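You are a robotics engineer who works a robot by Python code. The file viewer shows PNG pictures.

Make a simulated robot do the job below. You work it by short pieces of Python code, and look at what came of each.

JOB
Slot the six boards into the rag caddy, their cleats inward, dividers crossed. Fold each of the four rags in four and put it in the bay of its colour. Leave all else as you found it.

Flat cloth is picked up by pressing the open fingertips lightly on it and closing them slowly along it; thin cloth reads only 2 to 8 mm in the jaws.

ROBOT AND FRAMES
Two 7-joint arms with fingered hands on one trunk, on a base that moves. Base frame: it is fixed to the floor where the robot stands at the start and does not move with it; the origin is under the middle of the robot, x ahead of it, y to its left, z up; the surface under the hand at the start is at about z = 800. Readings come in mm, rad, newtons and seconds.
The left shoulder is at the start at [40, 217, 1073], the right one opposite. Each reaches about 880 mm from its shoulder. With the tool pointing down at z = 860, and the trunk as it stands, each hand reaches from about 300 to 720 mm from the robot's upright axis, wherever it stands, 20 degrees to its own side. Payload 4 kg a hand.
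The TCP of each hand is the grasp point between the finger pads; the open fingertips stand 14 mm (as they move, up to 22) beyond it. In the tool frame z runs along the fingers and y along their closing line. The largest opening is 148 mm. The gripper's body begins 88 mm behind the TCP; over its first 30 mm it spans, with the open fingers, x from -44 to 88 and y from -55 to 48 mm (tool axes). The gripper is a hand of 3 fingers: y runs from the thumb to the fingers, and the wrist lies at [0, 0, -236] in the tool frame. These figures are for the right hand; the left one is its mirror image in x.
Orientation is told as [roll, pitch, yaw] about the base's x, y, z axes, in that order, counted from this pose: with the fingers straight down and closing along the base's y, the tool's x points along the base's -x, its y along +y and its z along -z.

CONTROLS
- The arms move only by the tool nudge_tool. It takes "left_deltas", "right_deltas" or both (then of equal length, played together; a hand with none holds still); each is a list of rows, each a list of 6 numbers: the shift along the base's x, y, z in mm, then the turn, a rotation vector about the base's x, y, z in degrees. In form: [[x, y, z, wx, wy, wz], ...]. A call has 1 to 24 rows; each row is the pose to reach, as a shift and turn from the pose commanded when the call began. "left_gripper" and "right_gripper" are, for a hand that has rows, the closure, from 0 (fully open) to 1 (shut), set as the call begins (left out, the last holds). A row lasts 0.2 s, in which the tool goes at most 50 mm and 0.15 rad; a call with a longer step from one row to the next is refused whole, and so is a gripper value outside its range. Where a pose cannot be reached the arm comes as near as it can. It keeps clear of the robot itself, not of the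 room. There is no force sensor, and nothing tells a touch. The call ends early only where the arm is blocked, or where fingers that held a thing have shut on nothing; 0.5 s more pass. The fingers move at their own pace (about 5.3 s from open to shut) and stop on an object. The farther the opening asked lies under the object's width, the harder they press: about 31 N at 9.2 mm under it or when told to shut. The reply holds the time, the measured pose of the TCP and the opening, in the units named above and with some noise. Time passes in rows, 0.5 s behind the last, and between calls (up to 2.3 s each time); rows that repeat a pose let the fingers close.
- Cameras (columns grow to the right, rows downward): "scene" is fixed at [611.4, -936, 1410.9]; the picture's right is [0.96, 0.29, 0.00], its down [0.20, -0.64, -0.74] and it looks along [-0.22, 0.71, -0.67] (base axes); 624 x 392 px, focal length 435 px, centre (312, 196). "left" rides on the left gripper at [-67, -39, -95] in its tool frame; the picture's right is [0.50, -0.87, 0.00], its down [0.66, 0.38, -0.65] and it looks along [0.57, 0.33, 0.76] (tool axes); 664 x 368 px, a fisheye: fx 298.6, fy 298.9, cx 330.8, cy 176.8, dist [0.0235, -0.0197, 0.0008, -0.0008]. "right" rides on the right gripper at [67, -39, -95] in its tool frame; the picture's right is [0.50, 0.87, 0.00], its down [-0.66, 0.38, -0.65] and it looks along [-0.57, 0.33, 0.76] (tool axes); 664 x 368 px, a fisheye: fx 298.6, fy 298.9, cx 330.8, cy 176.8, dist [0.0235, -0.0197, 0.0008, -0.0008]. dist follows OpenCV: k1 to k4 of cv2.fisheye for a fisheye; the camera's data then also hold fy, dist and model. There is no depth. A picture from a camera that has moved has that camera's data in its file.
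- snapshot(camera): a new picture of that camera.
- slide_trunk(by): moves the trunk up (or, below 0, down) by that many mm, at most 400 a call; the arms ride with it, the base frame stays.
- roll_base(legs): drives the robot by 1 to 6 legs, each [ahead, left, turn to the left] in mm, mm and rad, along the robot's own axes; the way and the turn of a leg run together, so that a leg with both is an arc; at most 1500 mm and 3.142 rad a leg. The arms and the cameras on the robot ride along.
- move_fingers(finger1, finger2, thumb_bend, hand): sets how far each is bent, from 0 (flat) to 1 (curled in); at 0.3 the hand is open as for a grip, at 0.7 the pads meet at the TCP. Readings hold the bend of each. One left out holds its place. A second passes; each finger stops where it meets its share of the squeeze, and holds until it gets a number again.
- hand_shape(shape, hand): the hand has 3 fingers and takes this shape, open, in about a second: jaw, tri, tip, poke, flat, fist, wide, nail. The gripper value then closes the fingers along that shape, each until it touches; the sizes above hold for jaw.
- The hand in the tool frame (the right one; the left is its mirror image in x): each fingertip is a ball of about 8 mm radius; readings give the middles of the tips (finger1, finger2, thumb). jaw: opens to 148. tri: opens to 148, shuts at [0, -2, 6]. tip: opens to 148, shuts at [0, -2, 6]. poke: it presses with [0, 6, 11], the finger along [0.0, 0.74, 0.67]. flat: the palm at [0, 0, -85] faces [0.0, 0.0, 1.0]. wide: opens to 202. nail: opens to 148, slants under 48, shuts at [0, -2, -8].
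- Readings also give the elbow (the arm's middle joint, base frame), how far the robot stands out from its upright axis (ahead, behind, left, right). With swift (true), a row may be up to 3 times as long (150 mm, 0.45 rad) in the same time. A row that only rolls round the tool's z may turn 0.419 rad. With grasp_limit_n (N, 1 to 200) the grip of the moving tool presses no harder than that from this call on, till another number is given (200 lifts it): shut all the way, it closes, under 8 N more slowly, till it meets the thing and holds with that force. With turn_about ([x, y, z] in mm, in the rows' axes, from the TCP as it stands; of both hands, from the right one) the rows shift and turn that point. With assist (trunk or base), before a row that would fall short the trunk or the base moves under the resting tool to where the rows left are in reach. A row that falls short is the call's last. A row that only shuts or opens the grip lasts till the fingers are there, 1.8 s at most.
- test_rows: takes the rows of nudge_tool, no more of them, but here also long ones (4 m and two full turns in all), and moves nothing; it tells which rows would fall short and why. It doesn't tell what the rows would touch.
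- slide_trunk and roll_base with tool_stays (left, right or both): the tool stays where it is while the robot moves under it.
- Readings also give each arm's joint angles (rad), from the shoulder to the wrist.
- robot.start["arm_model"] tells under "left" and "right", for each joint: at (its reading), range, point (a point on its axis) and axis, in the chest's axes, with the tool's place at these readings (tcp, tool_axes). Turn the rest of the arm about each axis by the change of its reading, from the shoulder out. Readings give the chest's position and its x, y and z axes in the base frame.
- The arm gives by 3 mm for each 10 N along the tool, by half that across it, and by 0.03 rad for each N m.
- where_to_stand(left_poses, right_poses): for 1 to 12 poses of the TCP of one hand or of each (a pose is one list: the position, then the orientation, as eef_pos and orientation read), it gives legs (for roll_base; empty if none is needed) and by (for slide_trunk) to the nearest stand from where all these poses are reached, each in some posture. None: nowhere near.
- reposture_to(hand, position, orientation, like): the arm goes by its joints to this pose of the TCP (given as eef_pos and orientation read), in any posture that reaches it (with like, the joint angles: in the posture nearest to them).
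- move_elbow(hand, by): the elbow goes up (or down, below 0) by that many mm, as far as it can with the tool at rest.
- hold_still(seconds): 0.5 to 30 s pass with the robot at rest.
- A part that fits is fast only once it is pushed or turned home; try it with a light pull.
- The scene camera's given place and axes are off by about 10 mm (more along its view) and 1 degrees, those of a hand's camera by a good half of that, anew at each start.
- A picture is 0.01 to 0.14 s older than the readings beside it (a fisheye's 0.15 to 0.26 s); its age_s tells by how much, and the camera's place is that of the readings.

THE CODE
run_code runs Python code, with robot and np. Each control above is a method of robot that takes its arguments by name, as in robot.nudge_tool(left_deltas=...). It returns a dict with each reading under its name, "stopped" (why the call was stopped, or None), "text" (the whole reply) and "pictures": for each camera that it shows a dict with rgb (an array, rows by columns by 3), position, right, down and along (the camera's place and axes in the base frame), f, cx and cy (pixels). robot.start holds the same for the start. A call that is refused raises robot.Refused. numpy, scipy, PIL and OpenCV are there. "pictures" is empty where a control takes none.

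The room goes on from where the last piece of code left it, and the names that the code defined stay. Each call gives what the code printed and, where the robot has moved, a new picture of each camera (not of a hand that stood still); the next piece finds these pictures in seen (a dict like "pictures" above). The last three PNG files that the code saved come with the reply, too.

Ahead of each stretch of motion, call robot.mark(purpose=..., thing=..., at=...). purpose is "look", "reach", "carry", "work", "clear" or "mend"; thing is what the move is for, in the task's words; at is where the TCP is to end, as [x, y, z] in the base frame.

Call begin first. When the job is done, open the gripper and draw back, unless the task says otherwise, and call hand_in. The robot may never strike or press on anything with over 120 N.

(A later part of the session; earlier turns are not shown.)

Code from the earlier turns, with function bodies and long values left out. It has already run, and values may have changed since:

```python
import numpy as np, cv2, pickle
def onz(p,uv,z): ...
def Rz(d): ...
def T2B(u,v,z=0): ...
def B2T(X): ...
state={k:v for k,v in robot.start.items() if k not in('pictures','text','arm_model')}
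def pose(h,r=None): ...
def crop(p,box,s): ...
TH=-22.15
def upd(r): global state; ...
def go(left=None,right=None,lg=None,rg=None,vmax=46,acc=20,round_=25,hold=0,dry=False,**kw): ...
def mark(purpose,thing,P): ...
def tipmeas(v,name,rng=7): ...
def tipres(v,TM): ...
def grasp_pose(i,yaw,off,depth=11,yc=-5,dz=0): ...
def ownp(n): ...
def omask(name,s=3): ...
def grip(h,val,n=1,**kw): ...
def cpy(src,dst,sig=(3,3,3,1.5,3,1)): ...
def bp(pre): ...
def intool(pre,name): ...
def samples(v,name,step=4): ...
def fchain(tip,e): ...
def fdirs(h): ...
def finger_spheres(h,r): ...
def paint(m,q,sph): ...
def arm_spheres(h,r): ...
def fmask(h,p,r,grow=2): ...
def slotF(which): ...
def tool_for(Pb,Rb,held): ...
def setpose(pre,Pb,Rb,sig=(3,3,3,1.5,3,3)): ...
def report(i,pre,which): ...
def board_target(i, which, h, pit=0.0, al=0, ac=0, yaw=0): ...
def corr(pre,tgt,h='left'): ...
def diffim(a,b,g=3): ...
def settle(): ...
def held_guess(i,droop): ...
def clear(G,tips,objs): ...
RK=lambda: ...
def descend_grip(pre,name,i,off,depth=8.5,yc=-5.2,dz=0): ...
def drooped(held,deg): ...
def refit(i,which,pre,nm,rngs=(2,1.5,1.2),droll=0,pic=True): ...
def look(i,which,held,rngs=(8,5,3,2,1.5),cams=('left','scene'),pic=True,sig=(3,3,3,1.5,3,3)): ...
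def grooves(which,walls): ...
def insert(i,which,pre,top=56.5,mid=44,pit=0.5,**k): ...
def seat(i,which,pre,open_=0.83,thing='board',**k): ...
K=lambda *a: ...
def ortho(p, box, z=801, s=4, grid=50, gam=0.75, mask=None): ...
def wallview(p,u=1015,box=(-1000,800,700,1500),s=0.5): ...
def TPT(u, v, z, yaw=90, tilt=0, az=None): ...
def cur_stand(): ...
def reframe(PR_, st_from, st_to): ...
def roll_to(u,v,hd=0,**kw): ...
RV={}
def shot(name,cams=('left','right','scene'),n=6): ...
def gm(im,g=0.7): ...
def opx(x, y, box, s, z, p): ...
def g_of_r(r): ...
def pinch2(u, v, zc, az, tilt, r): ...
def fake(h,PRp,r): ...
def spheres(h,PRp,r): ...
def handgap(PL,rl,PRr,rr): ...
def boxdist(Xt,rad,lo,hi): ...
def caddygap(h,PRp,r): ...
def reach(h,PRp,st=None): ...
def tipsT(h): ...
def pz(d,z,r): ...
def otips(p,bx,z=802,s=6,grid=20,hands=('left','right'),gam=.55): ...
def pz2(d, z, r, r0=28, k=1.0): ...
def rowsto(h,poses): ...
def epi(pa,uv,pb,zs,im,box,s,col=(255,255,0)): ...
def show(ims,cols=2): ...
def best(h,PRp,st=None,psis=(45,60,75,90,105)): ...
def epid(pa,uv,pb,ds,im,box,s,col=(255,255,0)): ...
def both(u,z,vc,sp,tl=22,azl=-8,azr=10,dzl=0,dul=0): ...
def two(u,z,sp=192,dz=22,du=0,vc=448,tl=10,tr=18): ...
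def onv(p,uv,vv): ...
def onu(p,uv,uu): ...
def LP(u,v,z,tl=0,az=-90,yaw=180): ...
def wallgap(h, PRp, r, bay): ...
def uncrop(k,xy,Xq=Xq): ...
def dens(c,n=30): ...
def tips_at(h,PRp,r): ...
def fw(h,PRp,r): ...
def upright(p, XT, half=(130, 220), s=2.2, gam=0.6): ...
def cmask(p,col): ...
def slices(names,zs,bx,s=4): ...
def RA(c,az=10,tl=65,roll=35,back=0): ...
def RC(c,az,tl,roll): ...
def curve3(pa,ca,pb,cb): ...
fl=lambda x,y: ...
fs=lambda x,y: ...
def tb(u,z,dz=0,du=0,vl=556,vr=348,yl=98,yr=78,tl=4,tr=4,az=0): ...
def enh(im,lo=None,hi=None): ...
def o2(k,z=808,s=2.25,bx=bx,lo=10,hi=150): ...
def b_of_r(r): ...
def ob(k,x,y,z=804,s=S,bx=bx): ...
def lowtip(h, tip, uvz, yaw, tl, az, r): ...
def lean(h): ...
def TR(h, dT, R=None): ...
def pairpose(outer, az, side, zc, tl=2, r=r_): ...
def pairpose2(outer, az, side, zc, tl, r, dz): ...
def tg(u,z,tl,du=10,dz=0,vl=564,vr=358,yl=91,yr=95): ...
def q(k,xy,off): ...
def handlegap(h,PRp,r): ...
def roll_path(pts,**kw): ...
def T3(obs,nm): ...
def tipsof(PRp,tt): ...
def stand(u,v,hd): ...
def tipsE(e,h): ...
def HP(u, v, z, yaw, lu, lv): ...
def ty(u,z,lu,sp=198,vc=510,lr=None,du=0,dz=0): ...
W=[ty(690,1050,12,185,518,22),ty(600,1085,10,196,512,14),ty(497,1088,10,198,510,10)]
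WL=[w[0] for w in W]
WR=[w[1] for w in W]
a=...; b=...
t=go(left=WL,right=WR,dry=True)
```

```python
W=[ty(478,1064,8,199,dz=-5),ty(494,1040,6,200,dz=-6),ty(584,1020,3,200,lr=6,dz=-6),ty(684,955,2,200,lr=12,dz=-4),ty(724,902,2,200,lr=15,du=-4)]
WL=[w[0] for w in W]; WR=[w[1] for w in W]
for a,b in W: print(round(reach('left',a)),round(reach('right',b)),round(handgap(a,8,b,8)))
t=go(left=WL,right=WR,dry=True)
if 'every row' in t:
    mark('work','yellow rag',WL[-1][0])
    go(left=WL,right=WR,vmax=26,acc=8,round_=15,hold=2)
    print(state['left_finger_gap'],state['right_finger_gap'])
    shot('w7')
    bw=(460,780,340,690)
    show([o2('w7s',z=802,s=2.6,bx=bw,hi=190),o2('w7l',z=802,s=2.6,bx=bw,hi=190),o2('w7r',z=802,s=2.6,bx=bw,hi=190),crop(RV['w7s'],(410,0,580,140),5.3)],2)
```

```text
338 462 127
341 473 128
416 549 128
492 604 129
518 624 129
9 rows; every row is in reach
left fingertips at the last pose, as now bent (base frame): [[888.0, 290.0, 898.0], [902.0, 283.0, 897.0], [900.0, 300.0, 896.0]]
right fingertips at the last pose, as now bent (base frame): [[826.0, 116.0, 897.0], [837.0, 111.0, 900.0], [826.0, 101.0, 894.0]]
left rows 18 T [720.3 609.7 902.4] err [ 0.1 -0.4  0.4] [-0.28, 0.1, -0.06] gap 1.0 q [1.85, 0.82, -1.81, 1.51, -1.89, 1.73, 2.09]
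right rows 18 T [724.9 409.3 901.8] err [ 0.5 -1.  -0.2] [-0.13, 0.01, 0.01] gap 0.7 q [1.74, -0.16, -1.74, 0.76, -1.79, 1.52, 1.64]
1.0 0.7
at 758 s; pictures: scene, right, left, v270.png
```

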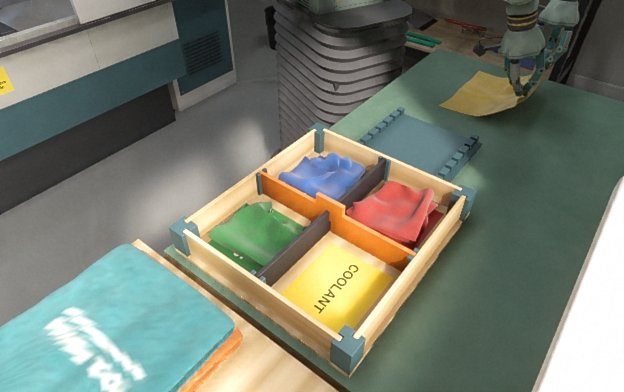

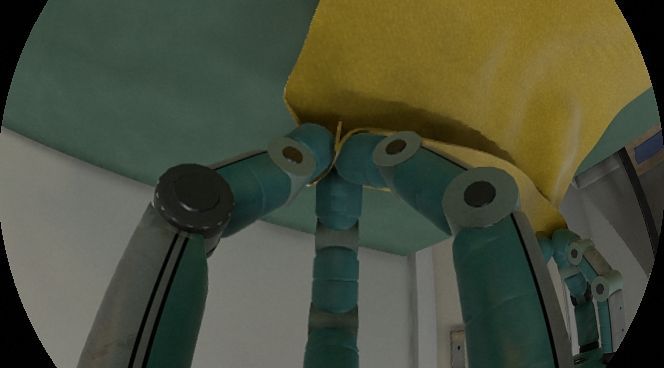

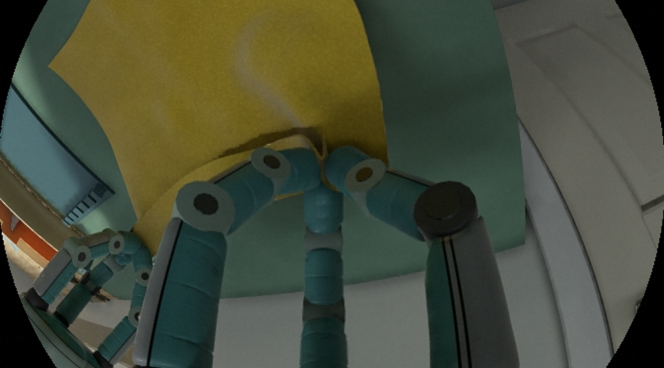

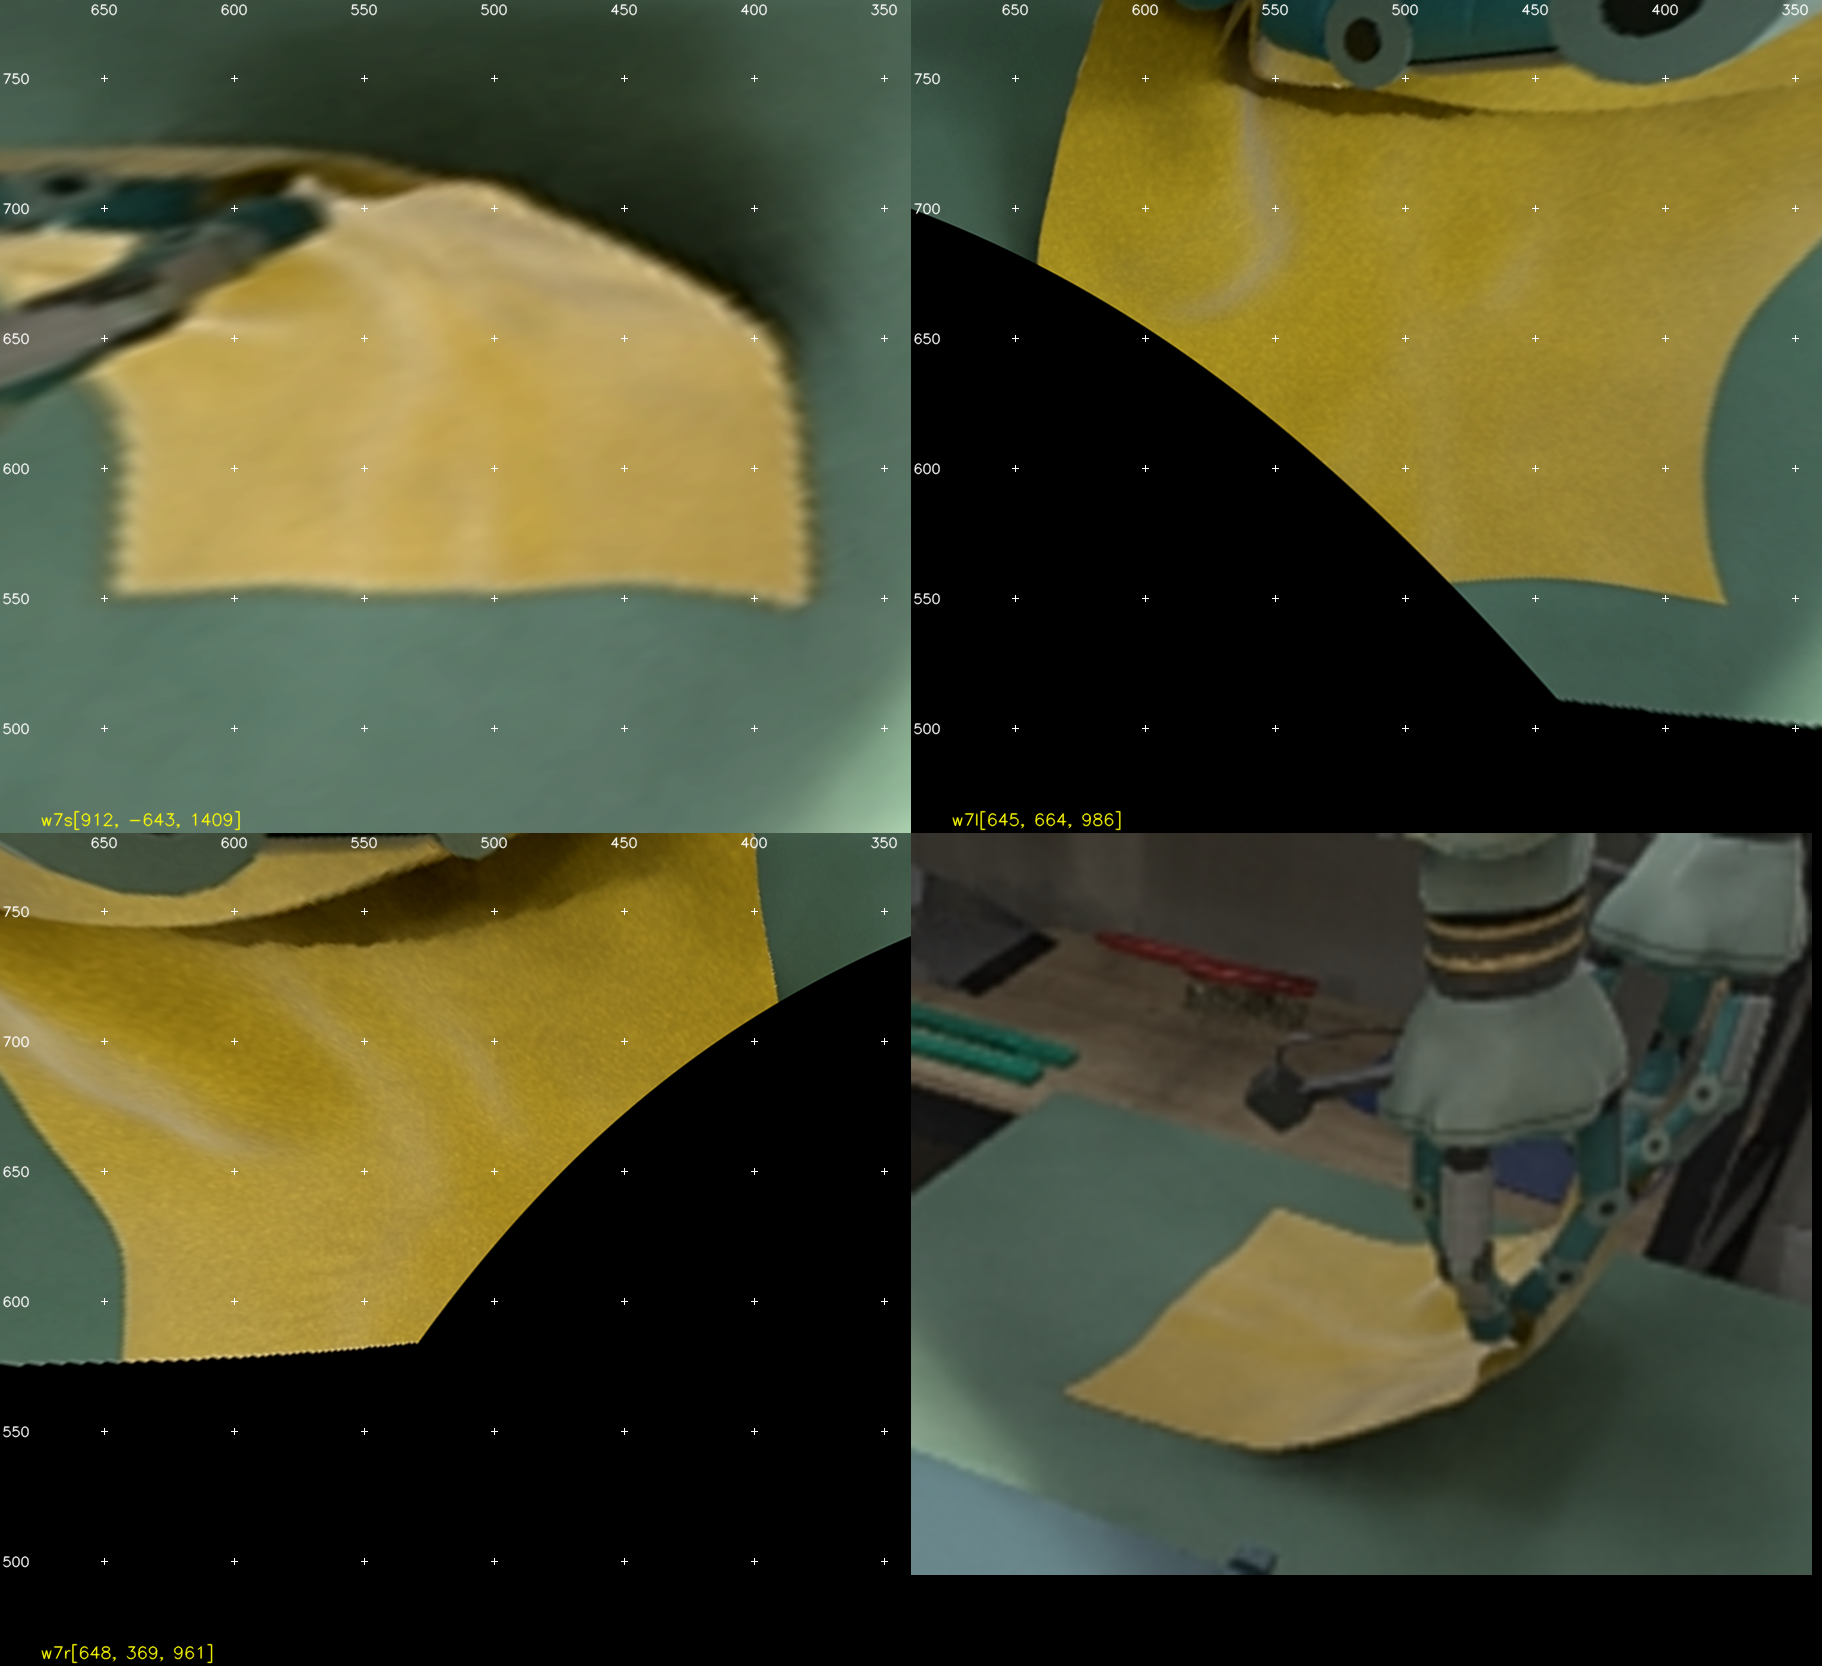

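```python
W=[ty(722,882,3,200,511,lr=15,du=-2),ty(674,876,5,200,511,lr=12),ty(624,862,6,200,511,lr=8,du=1),ty(592,845,6,200,511,lr=6,du=3)]
WL=[w[0] for w in W]; WR=[w[1] for w in W]
t=go(left=WL,right=WR,dry=True)
if 'every row' in t:
    mark('work','yellow rag',WL[-1][0])
    go(left=WL,right=WR,vmax=22,acc=8,round_=12,hold=2)
    print(state['left_finger_gap'],state['right_finger_gap'])
    shot('w8')
    bw=(500,720,340,690)
    show([o2('w8s',z=802,s=2.6,bx=bw,hi=190),o2('w8l',z=802,s=2.6,bx=bw,hi=190),o2('w8r',z=802,s=2.6,bx=bw,hi=190),crop(RV['w8s'],(410,0,580,140),4)],2)
```

```text
5 rows; every row is in reach
left fingertips at the last pose, as now bent (base frame): [[773.0, 338.0, 840.0], [787.0, 331.0, 840.0], [785.0, 348.0, 839.0]]
right fingertips at the last pose, as now bent (base frame): [[703.0, 168.0, 841.0], [714.0, 163.0, 842.0], [702.0, 153.0, 837.0]]
left rows 11 T [594.9 610.6 845. ] err [-0.3 -0.4  0. ] [0.29, 0.1, 0.05] gap 1.0 q [1.75, 0.97, -1.77, 2.13, -2.11, 1.64, 2.63]
right rows 11 T [592.3 411.9 844.9] err [ 0.6  0.7 -0.1] [0.14, -0.09, -0.09] gap 0.7 q [1.72, 0.11, -1.77, 1.46, -1.86, 1.49, 2.08]
1.0 0.7
at 761 s; pictures: scene, right, left, v271.png
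```

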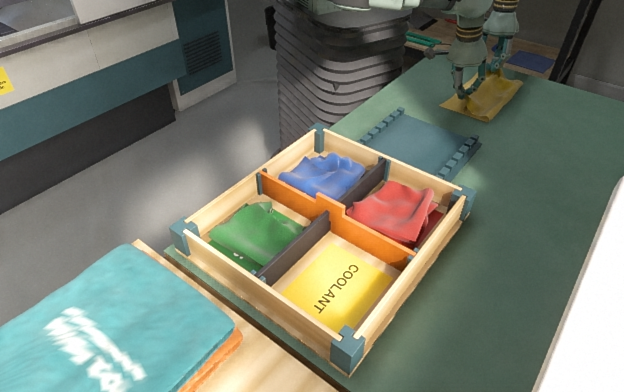

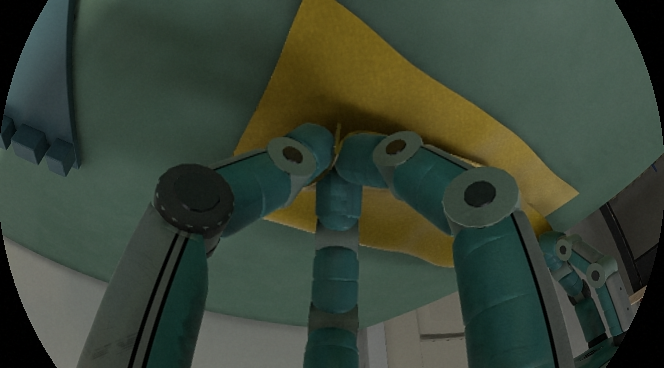

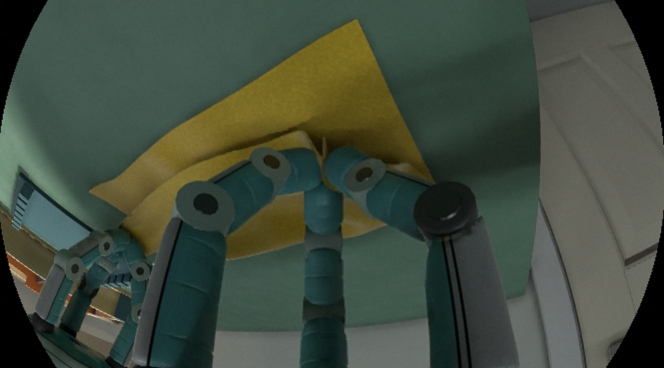

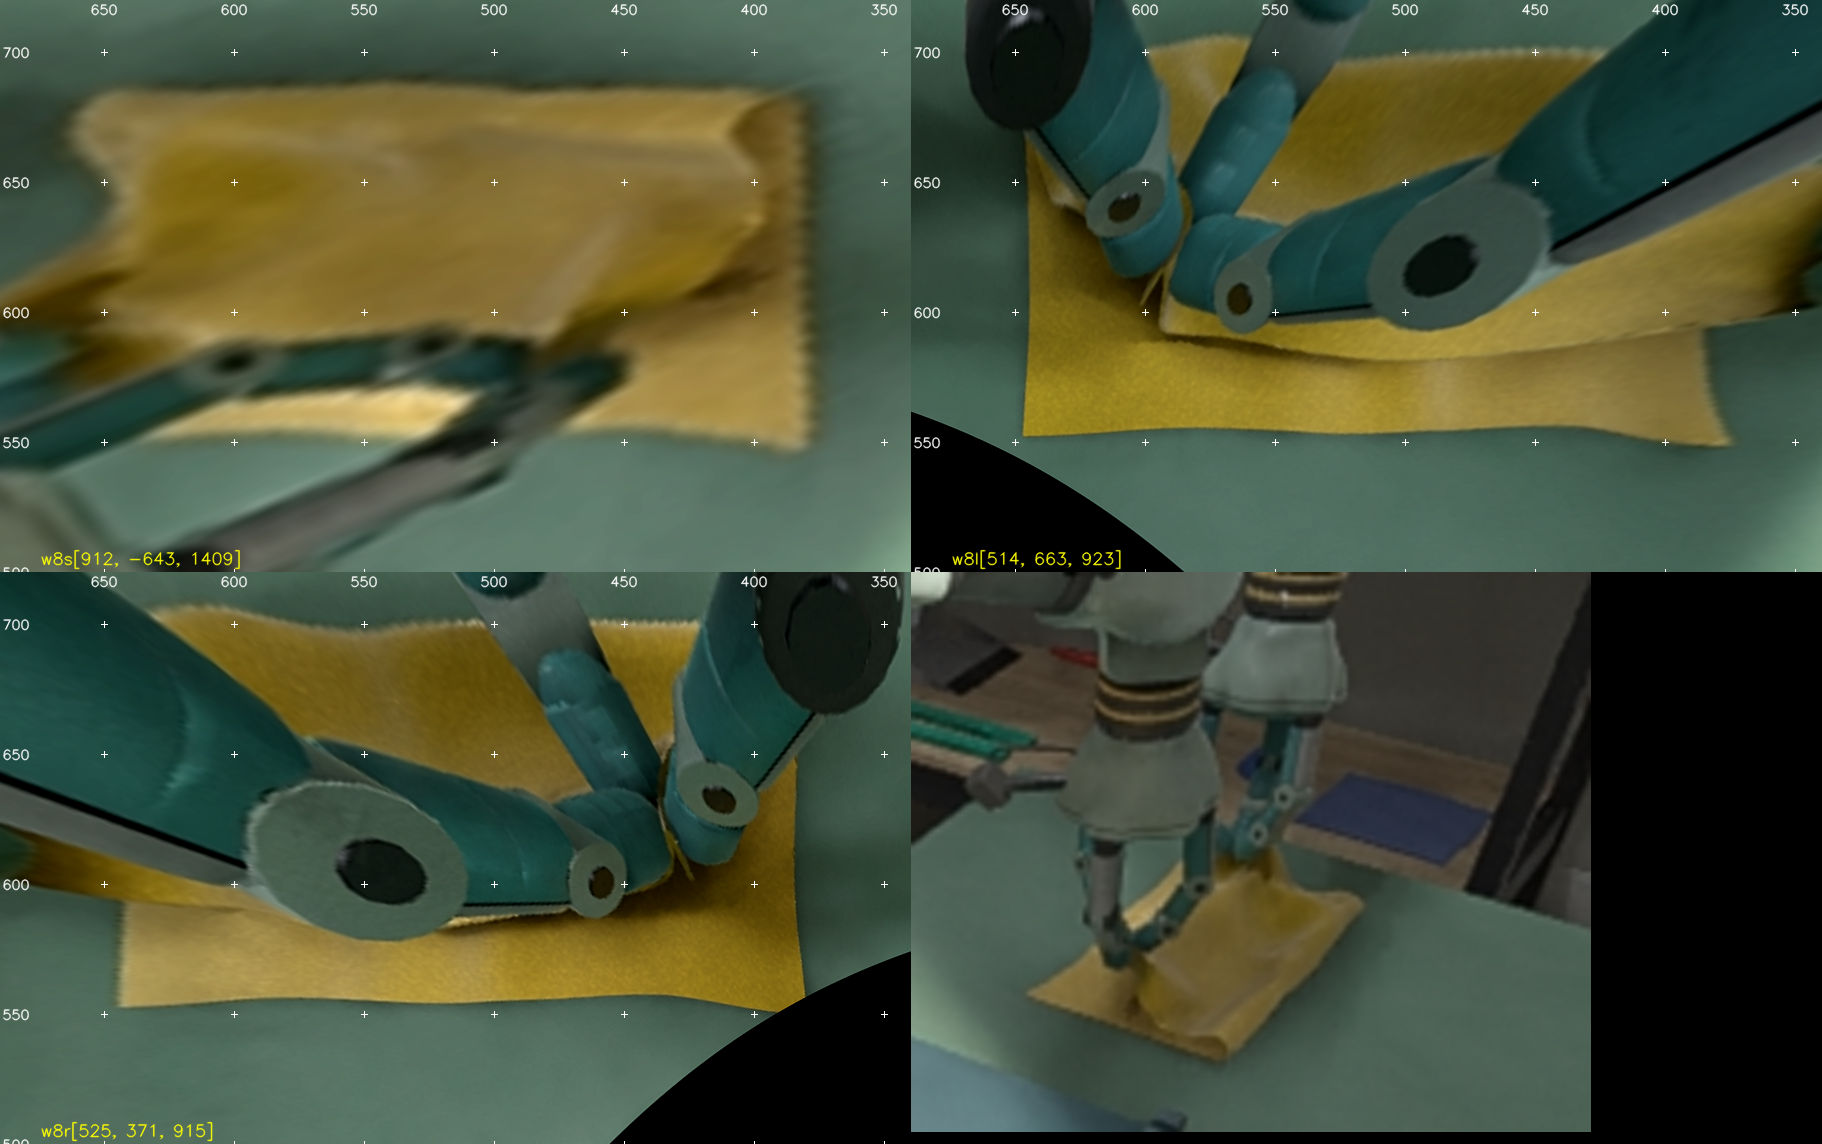

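```python
W=[ty(578,837,6,201,509,lr=5,du=3),ty(569,829,5,202,508.5,lr=4,du=3)]
WL=[w[0] for w in W]; WR=[w[1] for w in W]
mark('work','yellow rag',WL[-1][0])
go(left=WL,right=WR,vmax=14,acc=8,round_=6,hold=2)
shot('w9')
show([o2('w9s',z=802,s=2.6,bx=bw,hi=190),o2('w9l',z=802,s=2.6,bx=bw,hi=190),o2('w9r',z=802,s=2.6,bx=bw,hi=190),o2('w9l',z=818,s=2.6,bx=bw,hi=190)],2)
```

```text
left rows 5 T [572.  609.8 828.7] err [ 0.1  0.2 -0.3] [-0.31, -0.3, 0.18] gap 1.0 q [1.73, 0.98, -1.8, 2.21, -2.14, 1.6, 2.72]
right rows 5 T [568.3 407.3 829.3] err [-0.7  0.1  0.3] [-0.02, 0.24, -0.05] gap 0.7 q [1.7, 0.14, -1.78, 1.54, -1.87, 1.49, 2.12]
at 763 s; pictures: scene, right, left, v272.png
```

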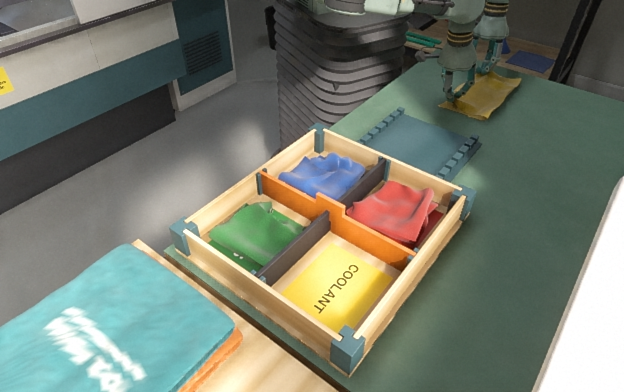

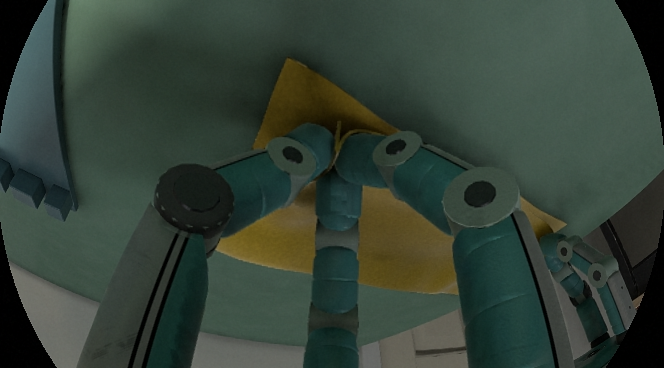

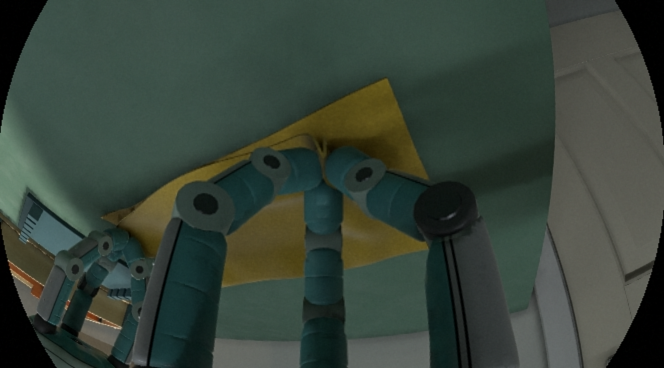

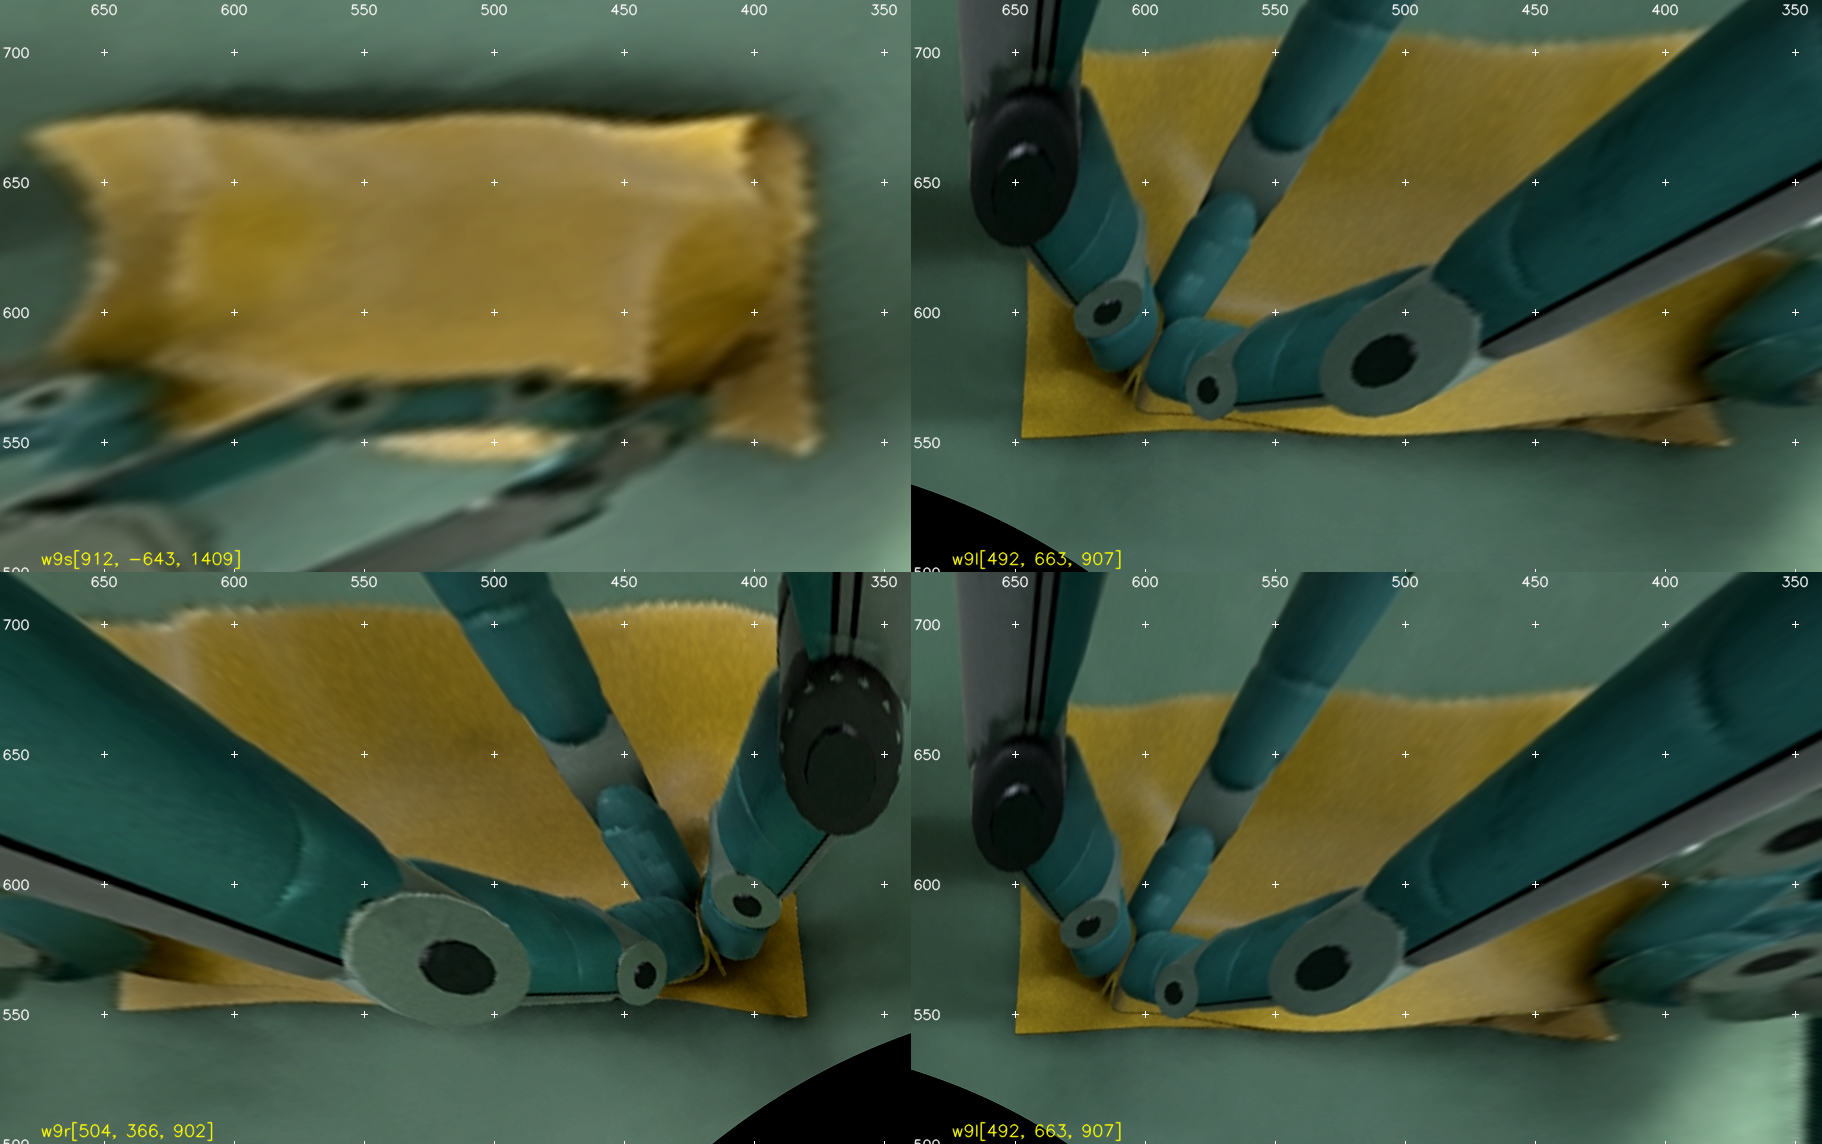

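```python
mark('clear','yellow rag',T2B(600,600,885))
upd(robot.nudge_tool(left_deltas=[[0,0,0,0,0,0],[0,0,1,0,0,0],[0,0,2,0,0,0]],right_deltas=[[0,0,0,0,0,0],[0,0,1,0,0,0],[0,0,2,0,0,0]],left_gripper=float(g_of_r(27)),right_gripper=float(g_of_r(27))))
print(state['left_finger_gap'],state['right_finger_gap'])
WL=[HP(574,610,860,180,4,-4),HP(606,603,895,180,0,0)]; WR=[HP(568,402,865,0,4,4),HP(560,260,985,20,6,8)]
go(left=WL,right=WR,vmax=40,acc=12,round_=15,hold=2)
shot('x0')
show([o2('x0s',z=804,s=2.6,bx=bw,hi=190),o2('x0l',z=804,s=2.6,bx=bw,hi=190),o2('x0r',z=804,s=2.6,bx=bw,hi=190),crop(RV['x0s'],(410,30,580,140),4)],2)
```

```text
40.6 41.3
left rows 10 T [605.7 602.6 895. ] err [-0.4 -0.2  0. ] [0.11, 0.27, -0.23] gap 40.6 q [1.88, 0.86, -1.8, 1.94, -1.95, 1.82, 2.43]
right rows 10 T [559.6 259.7 985.9] err [-0.5 -0.1  0.9] [0.0, 0.17, 0.15] gap 41.3 q [1.98, 0.44, -1.77, 1.47, -1.67, 1.71, 1.3]
at 767 s; pictures: scene, right, left, v273.png
```

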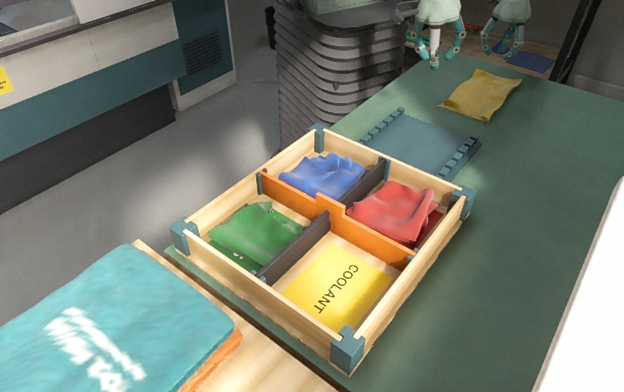

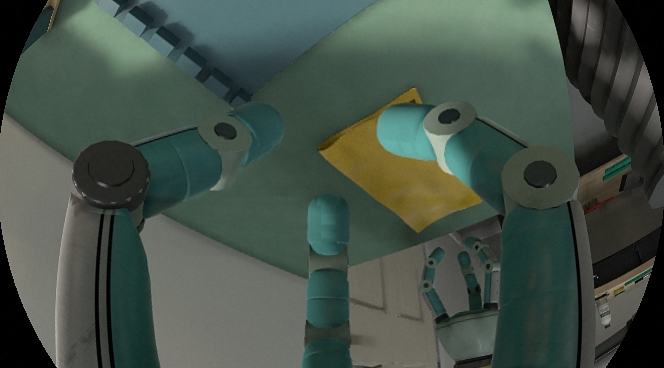

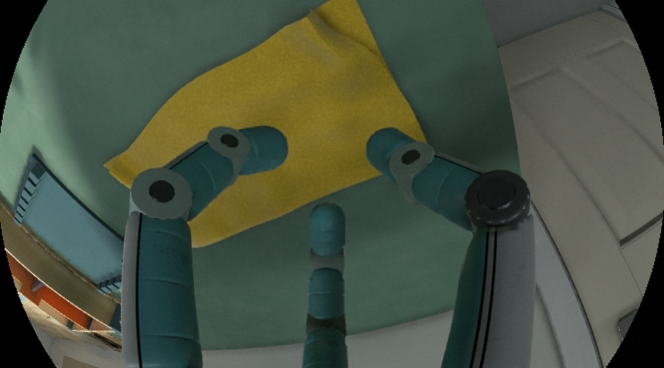

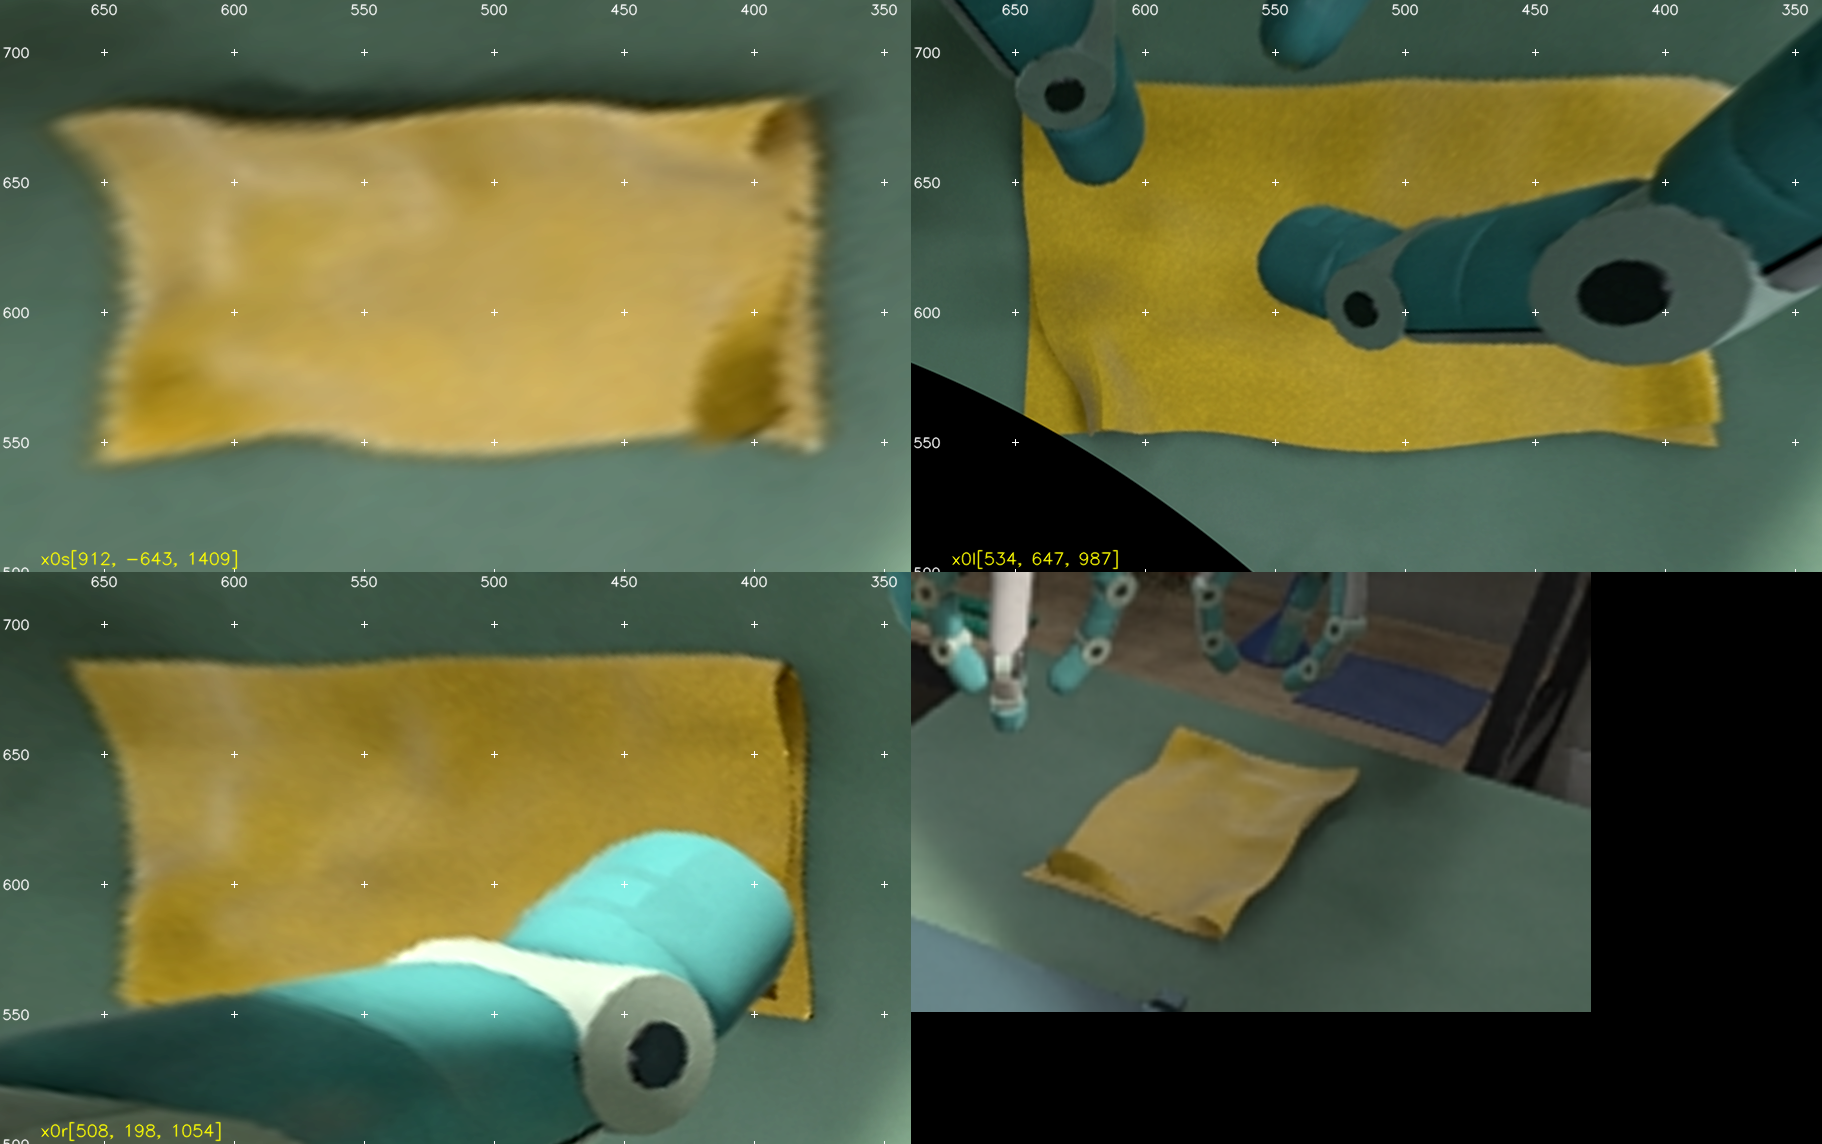

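```python
shot('x0',('left',),n=14)
show([enh(ortho(RV['x0l'],(540,690,570,670),z=803,s=7,grid=20,gam=.8),40,210),enh(ortho(RV['x0r'],(540,690,570,670),z=803,s=7,grid=20,gam=.8),40,210)],2)
```

```text
at 767 s; pictures: v274.png
```

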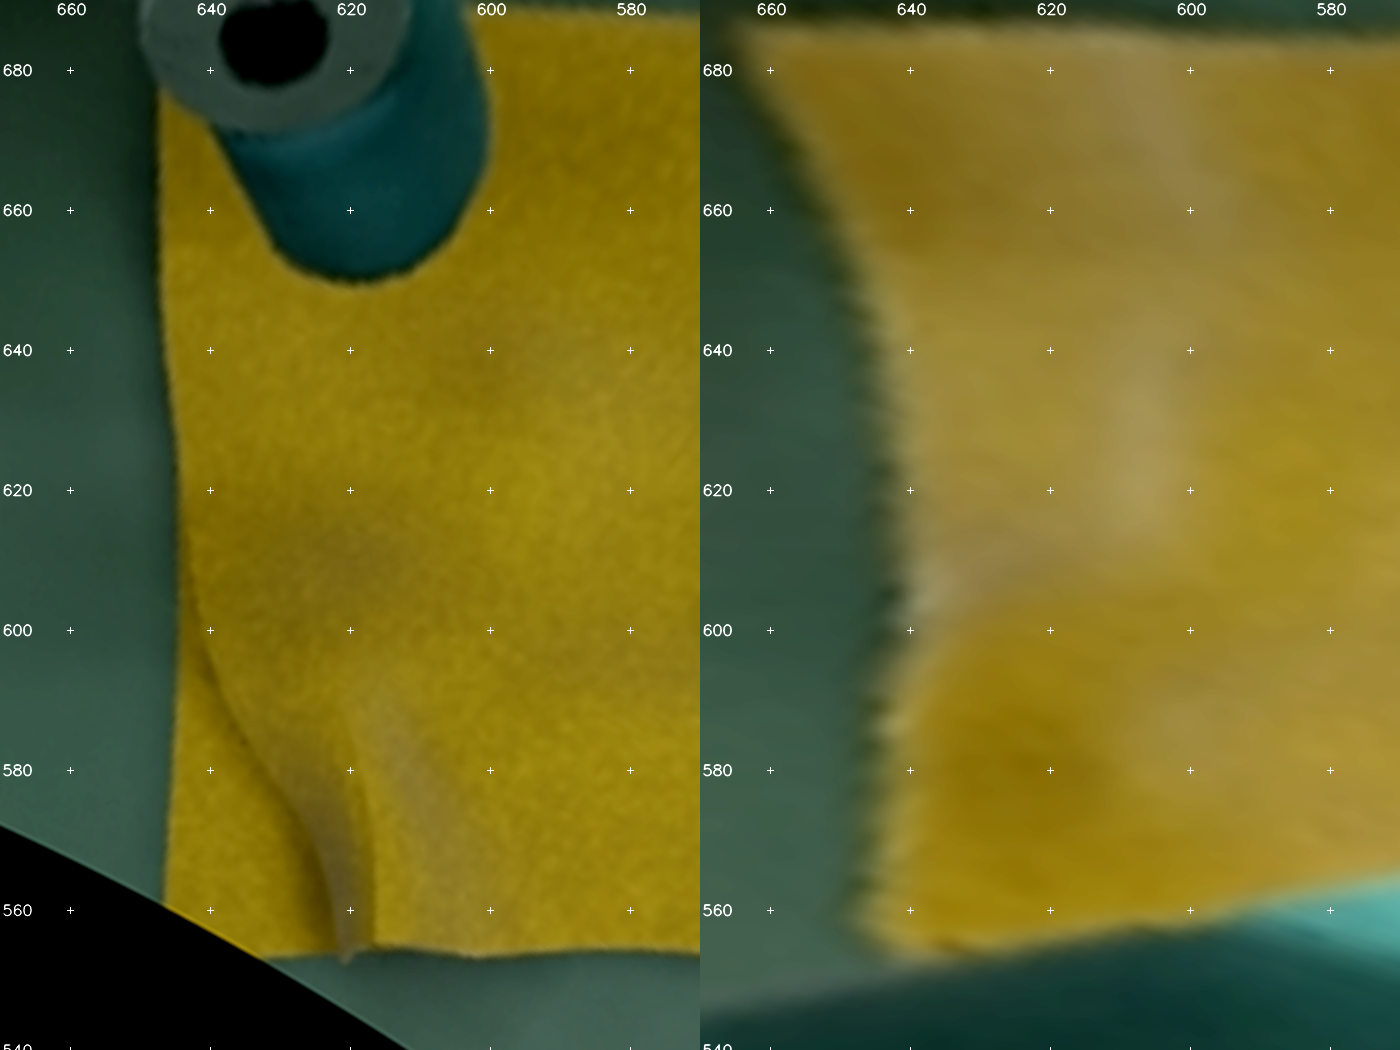

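```python
Pg=LP(610,603,813.8,2.2,-90)
mark('reach','yellow rag',Pg[0])
upd(robot.move_fingers(finger1=0.69,finger2=0.69,thumb_bend=float(b_of_r(52)),hand='left'))
print(state['left_fingertips'])
go(left=[LP(610,603,835,2.2,-90),Pg],vmax=24,acc=10,round_=6,hold=2)
print(tipsT('left'),state['left_fingertips'],lean('left'))
shot('x1',('left',))
show([otips(RV['x1l'],(545,685,570,680),z=803,s=7,grid=20,hands=('left',)),cv2.resize(gm(RV['x1l']['rgb'][20:240,230:510],.6),None,fx=3.3,fy=3.3,interpolation=cv2.INTER_CUBIC)],2)
```

```text
[[-9.3, 5.2, 5.9], [8.4, 5.3, 6.3], [0.3, -51.6, 6.3]]
left rows 7 T [610.3 603.  816.2] err [ 0.3 -0.1  2.4] [-0.19, -0.23, -0.06] gap 42.7 q [1.71, 0.89, -1.82, 1.95, -2.03, 1.63, 2.52]
[[601.  597.6 810.5]
 [618.7 597.4 810.2]
 [610.7 654.3 807.8]] [[-9.3, 5.2, 5.9], [8.4, 5.3, 6.3], [0.3, -51.6, 6.3]] [ 0.3 -2.3]
at 769 s; pictures: scene, left, v275.png
```

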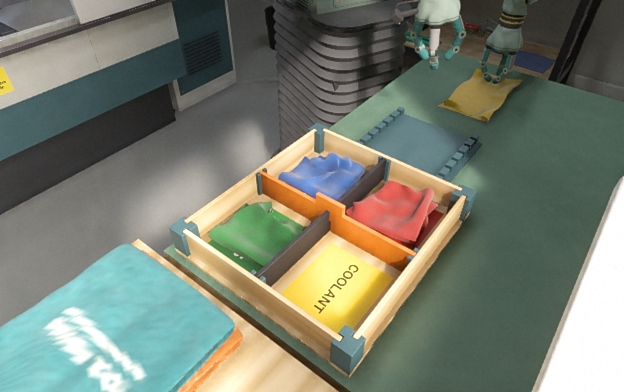

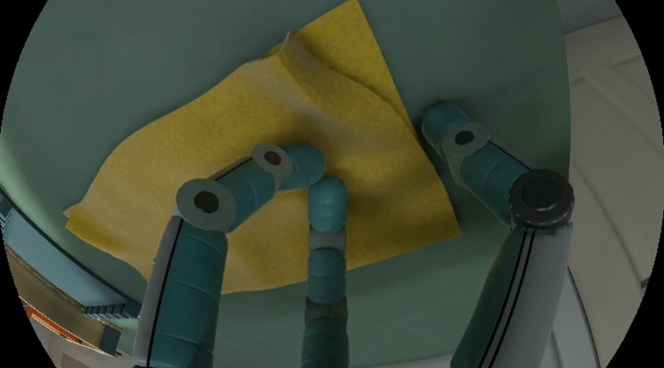

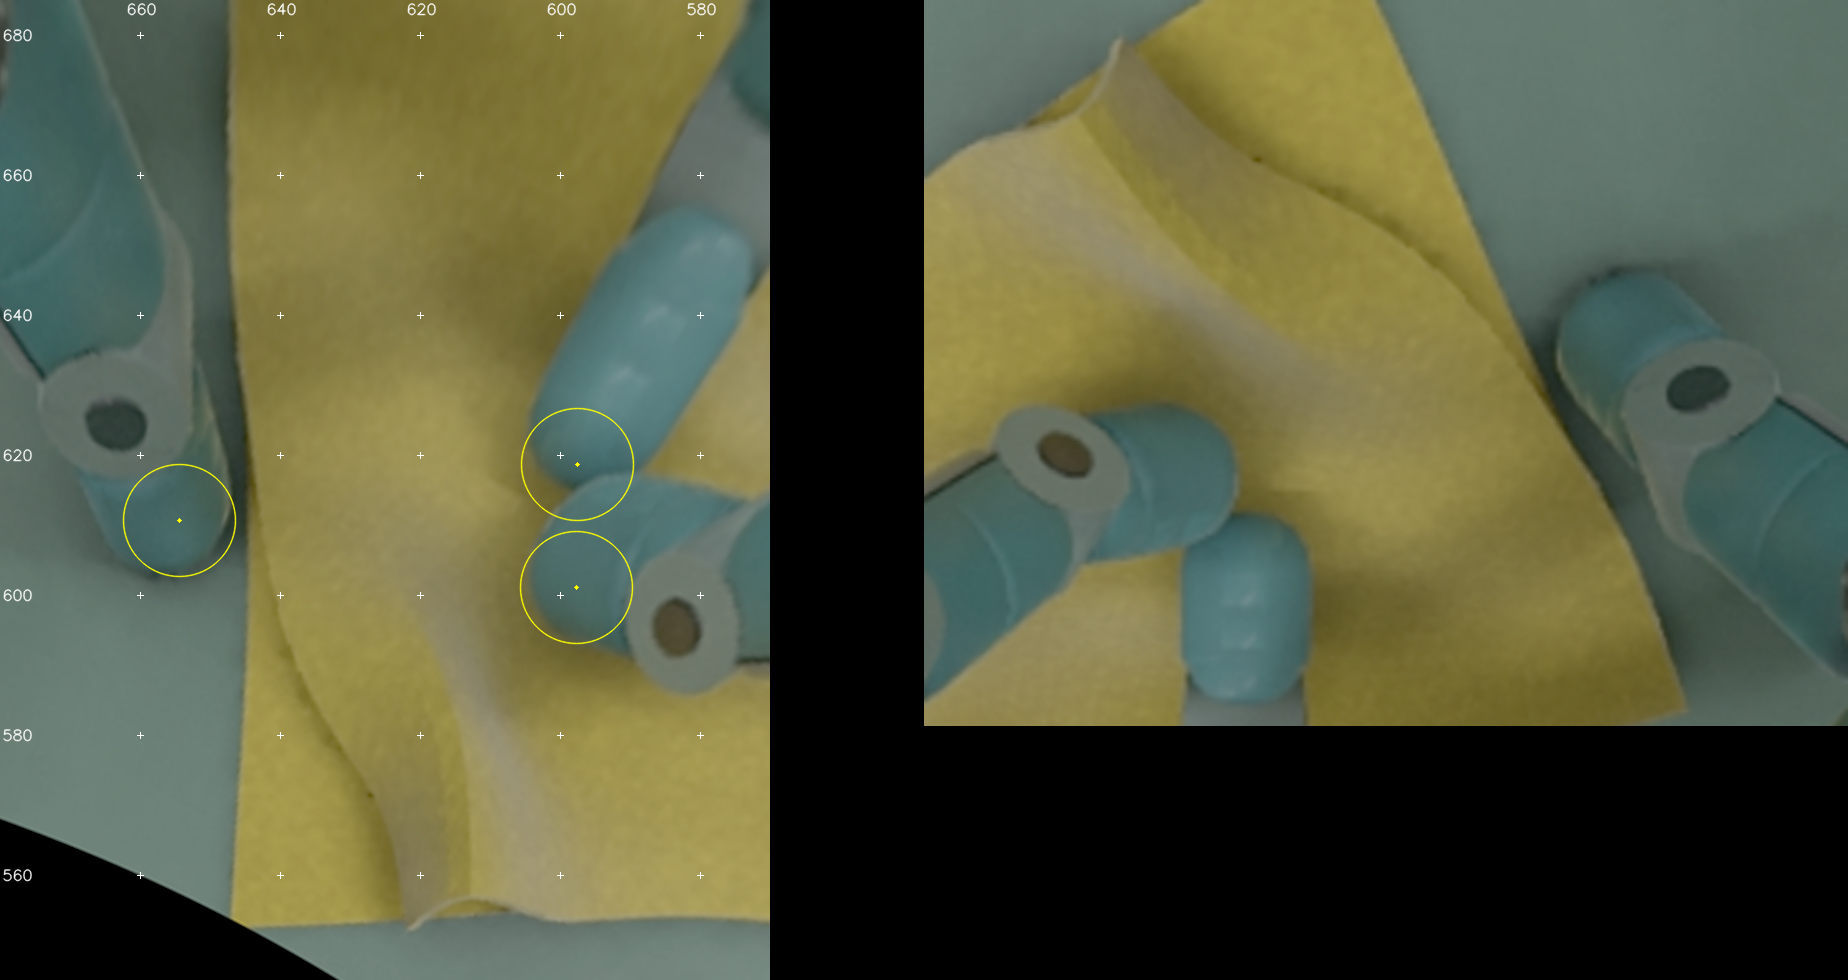

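```python
w=(Rz(TH)@np.array([1.,0,0]))*0.5
upd(robot.nudge_tool(left_deltas=[[0,0,-0.8]+w.tolist()]))
print(tipsT('left'),state['left_fingertips'],lean('left'))
mark('work','yellow rag',pose('left')[0])
upd(robot.move_fingers(thumb_bend=float(b_of_r(30)),hand='left'))
print(tipsT('left'),state['left_fingertips'],lean('left'))
shot('x2',('left',))
show([otips(RV['x2l'],(545,685,570,680),z=803,s=7,grid=20,hands=('left',)),cv2.resize(gm(RV['x2l']['rgb'][20:240,230:510],.6),None,fx=3.3,fy=3.3,interpolation=cv2.INTER_CUBIC)],2)
```

```text
[[602.1 598.  810.3]
 [620.4 598.9 810.4]
 [610.3 655.9 807.8]] [[-8.4, 4.3, 5.8], [9.9, 3.4, 5.6], [-0.2, -53.6, 6.2]] [-0. -2.]
[[601.4 598.8 810.2]
 [619.2 597.8 810.5]
 [610.6 636.  808.9]] [[-9.1, 4.8, 5.9], [8.7, 5.8, 5.6], [0.1, -32.4, 6.3]] [ 0.  -1.4]
at 771 s; pictures: scene, left, v276.png
```

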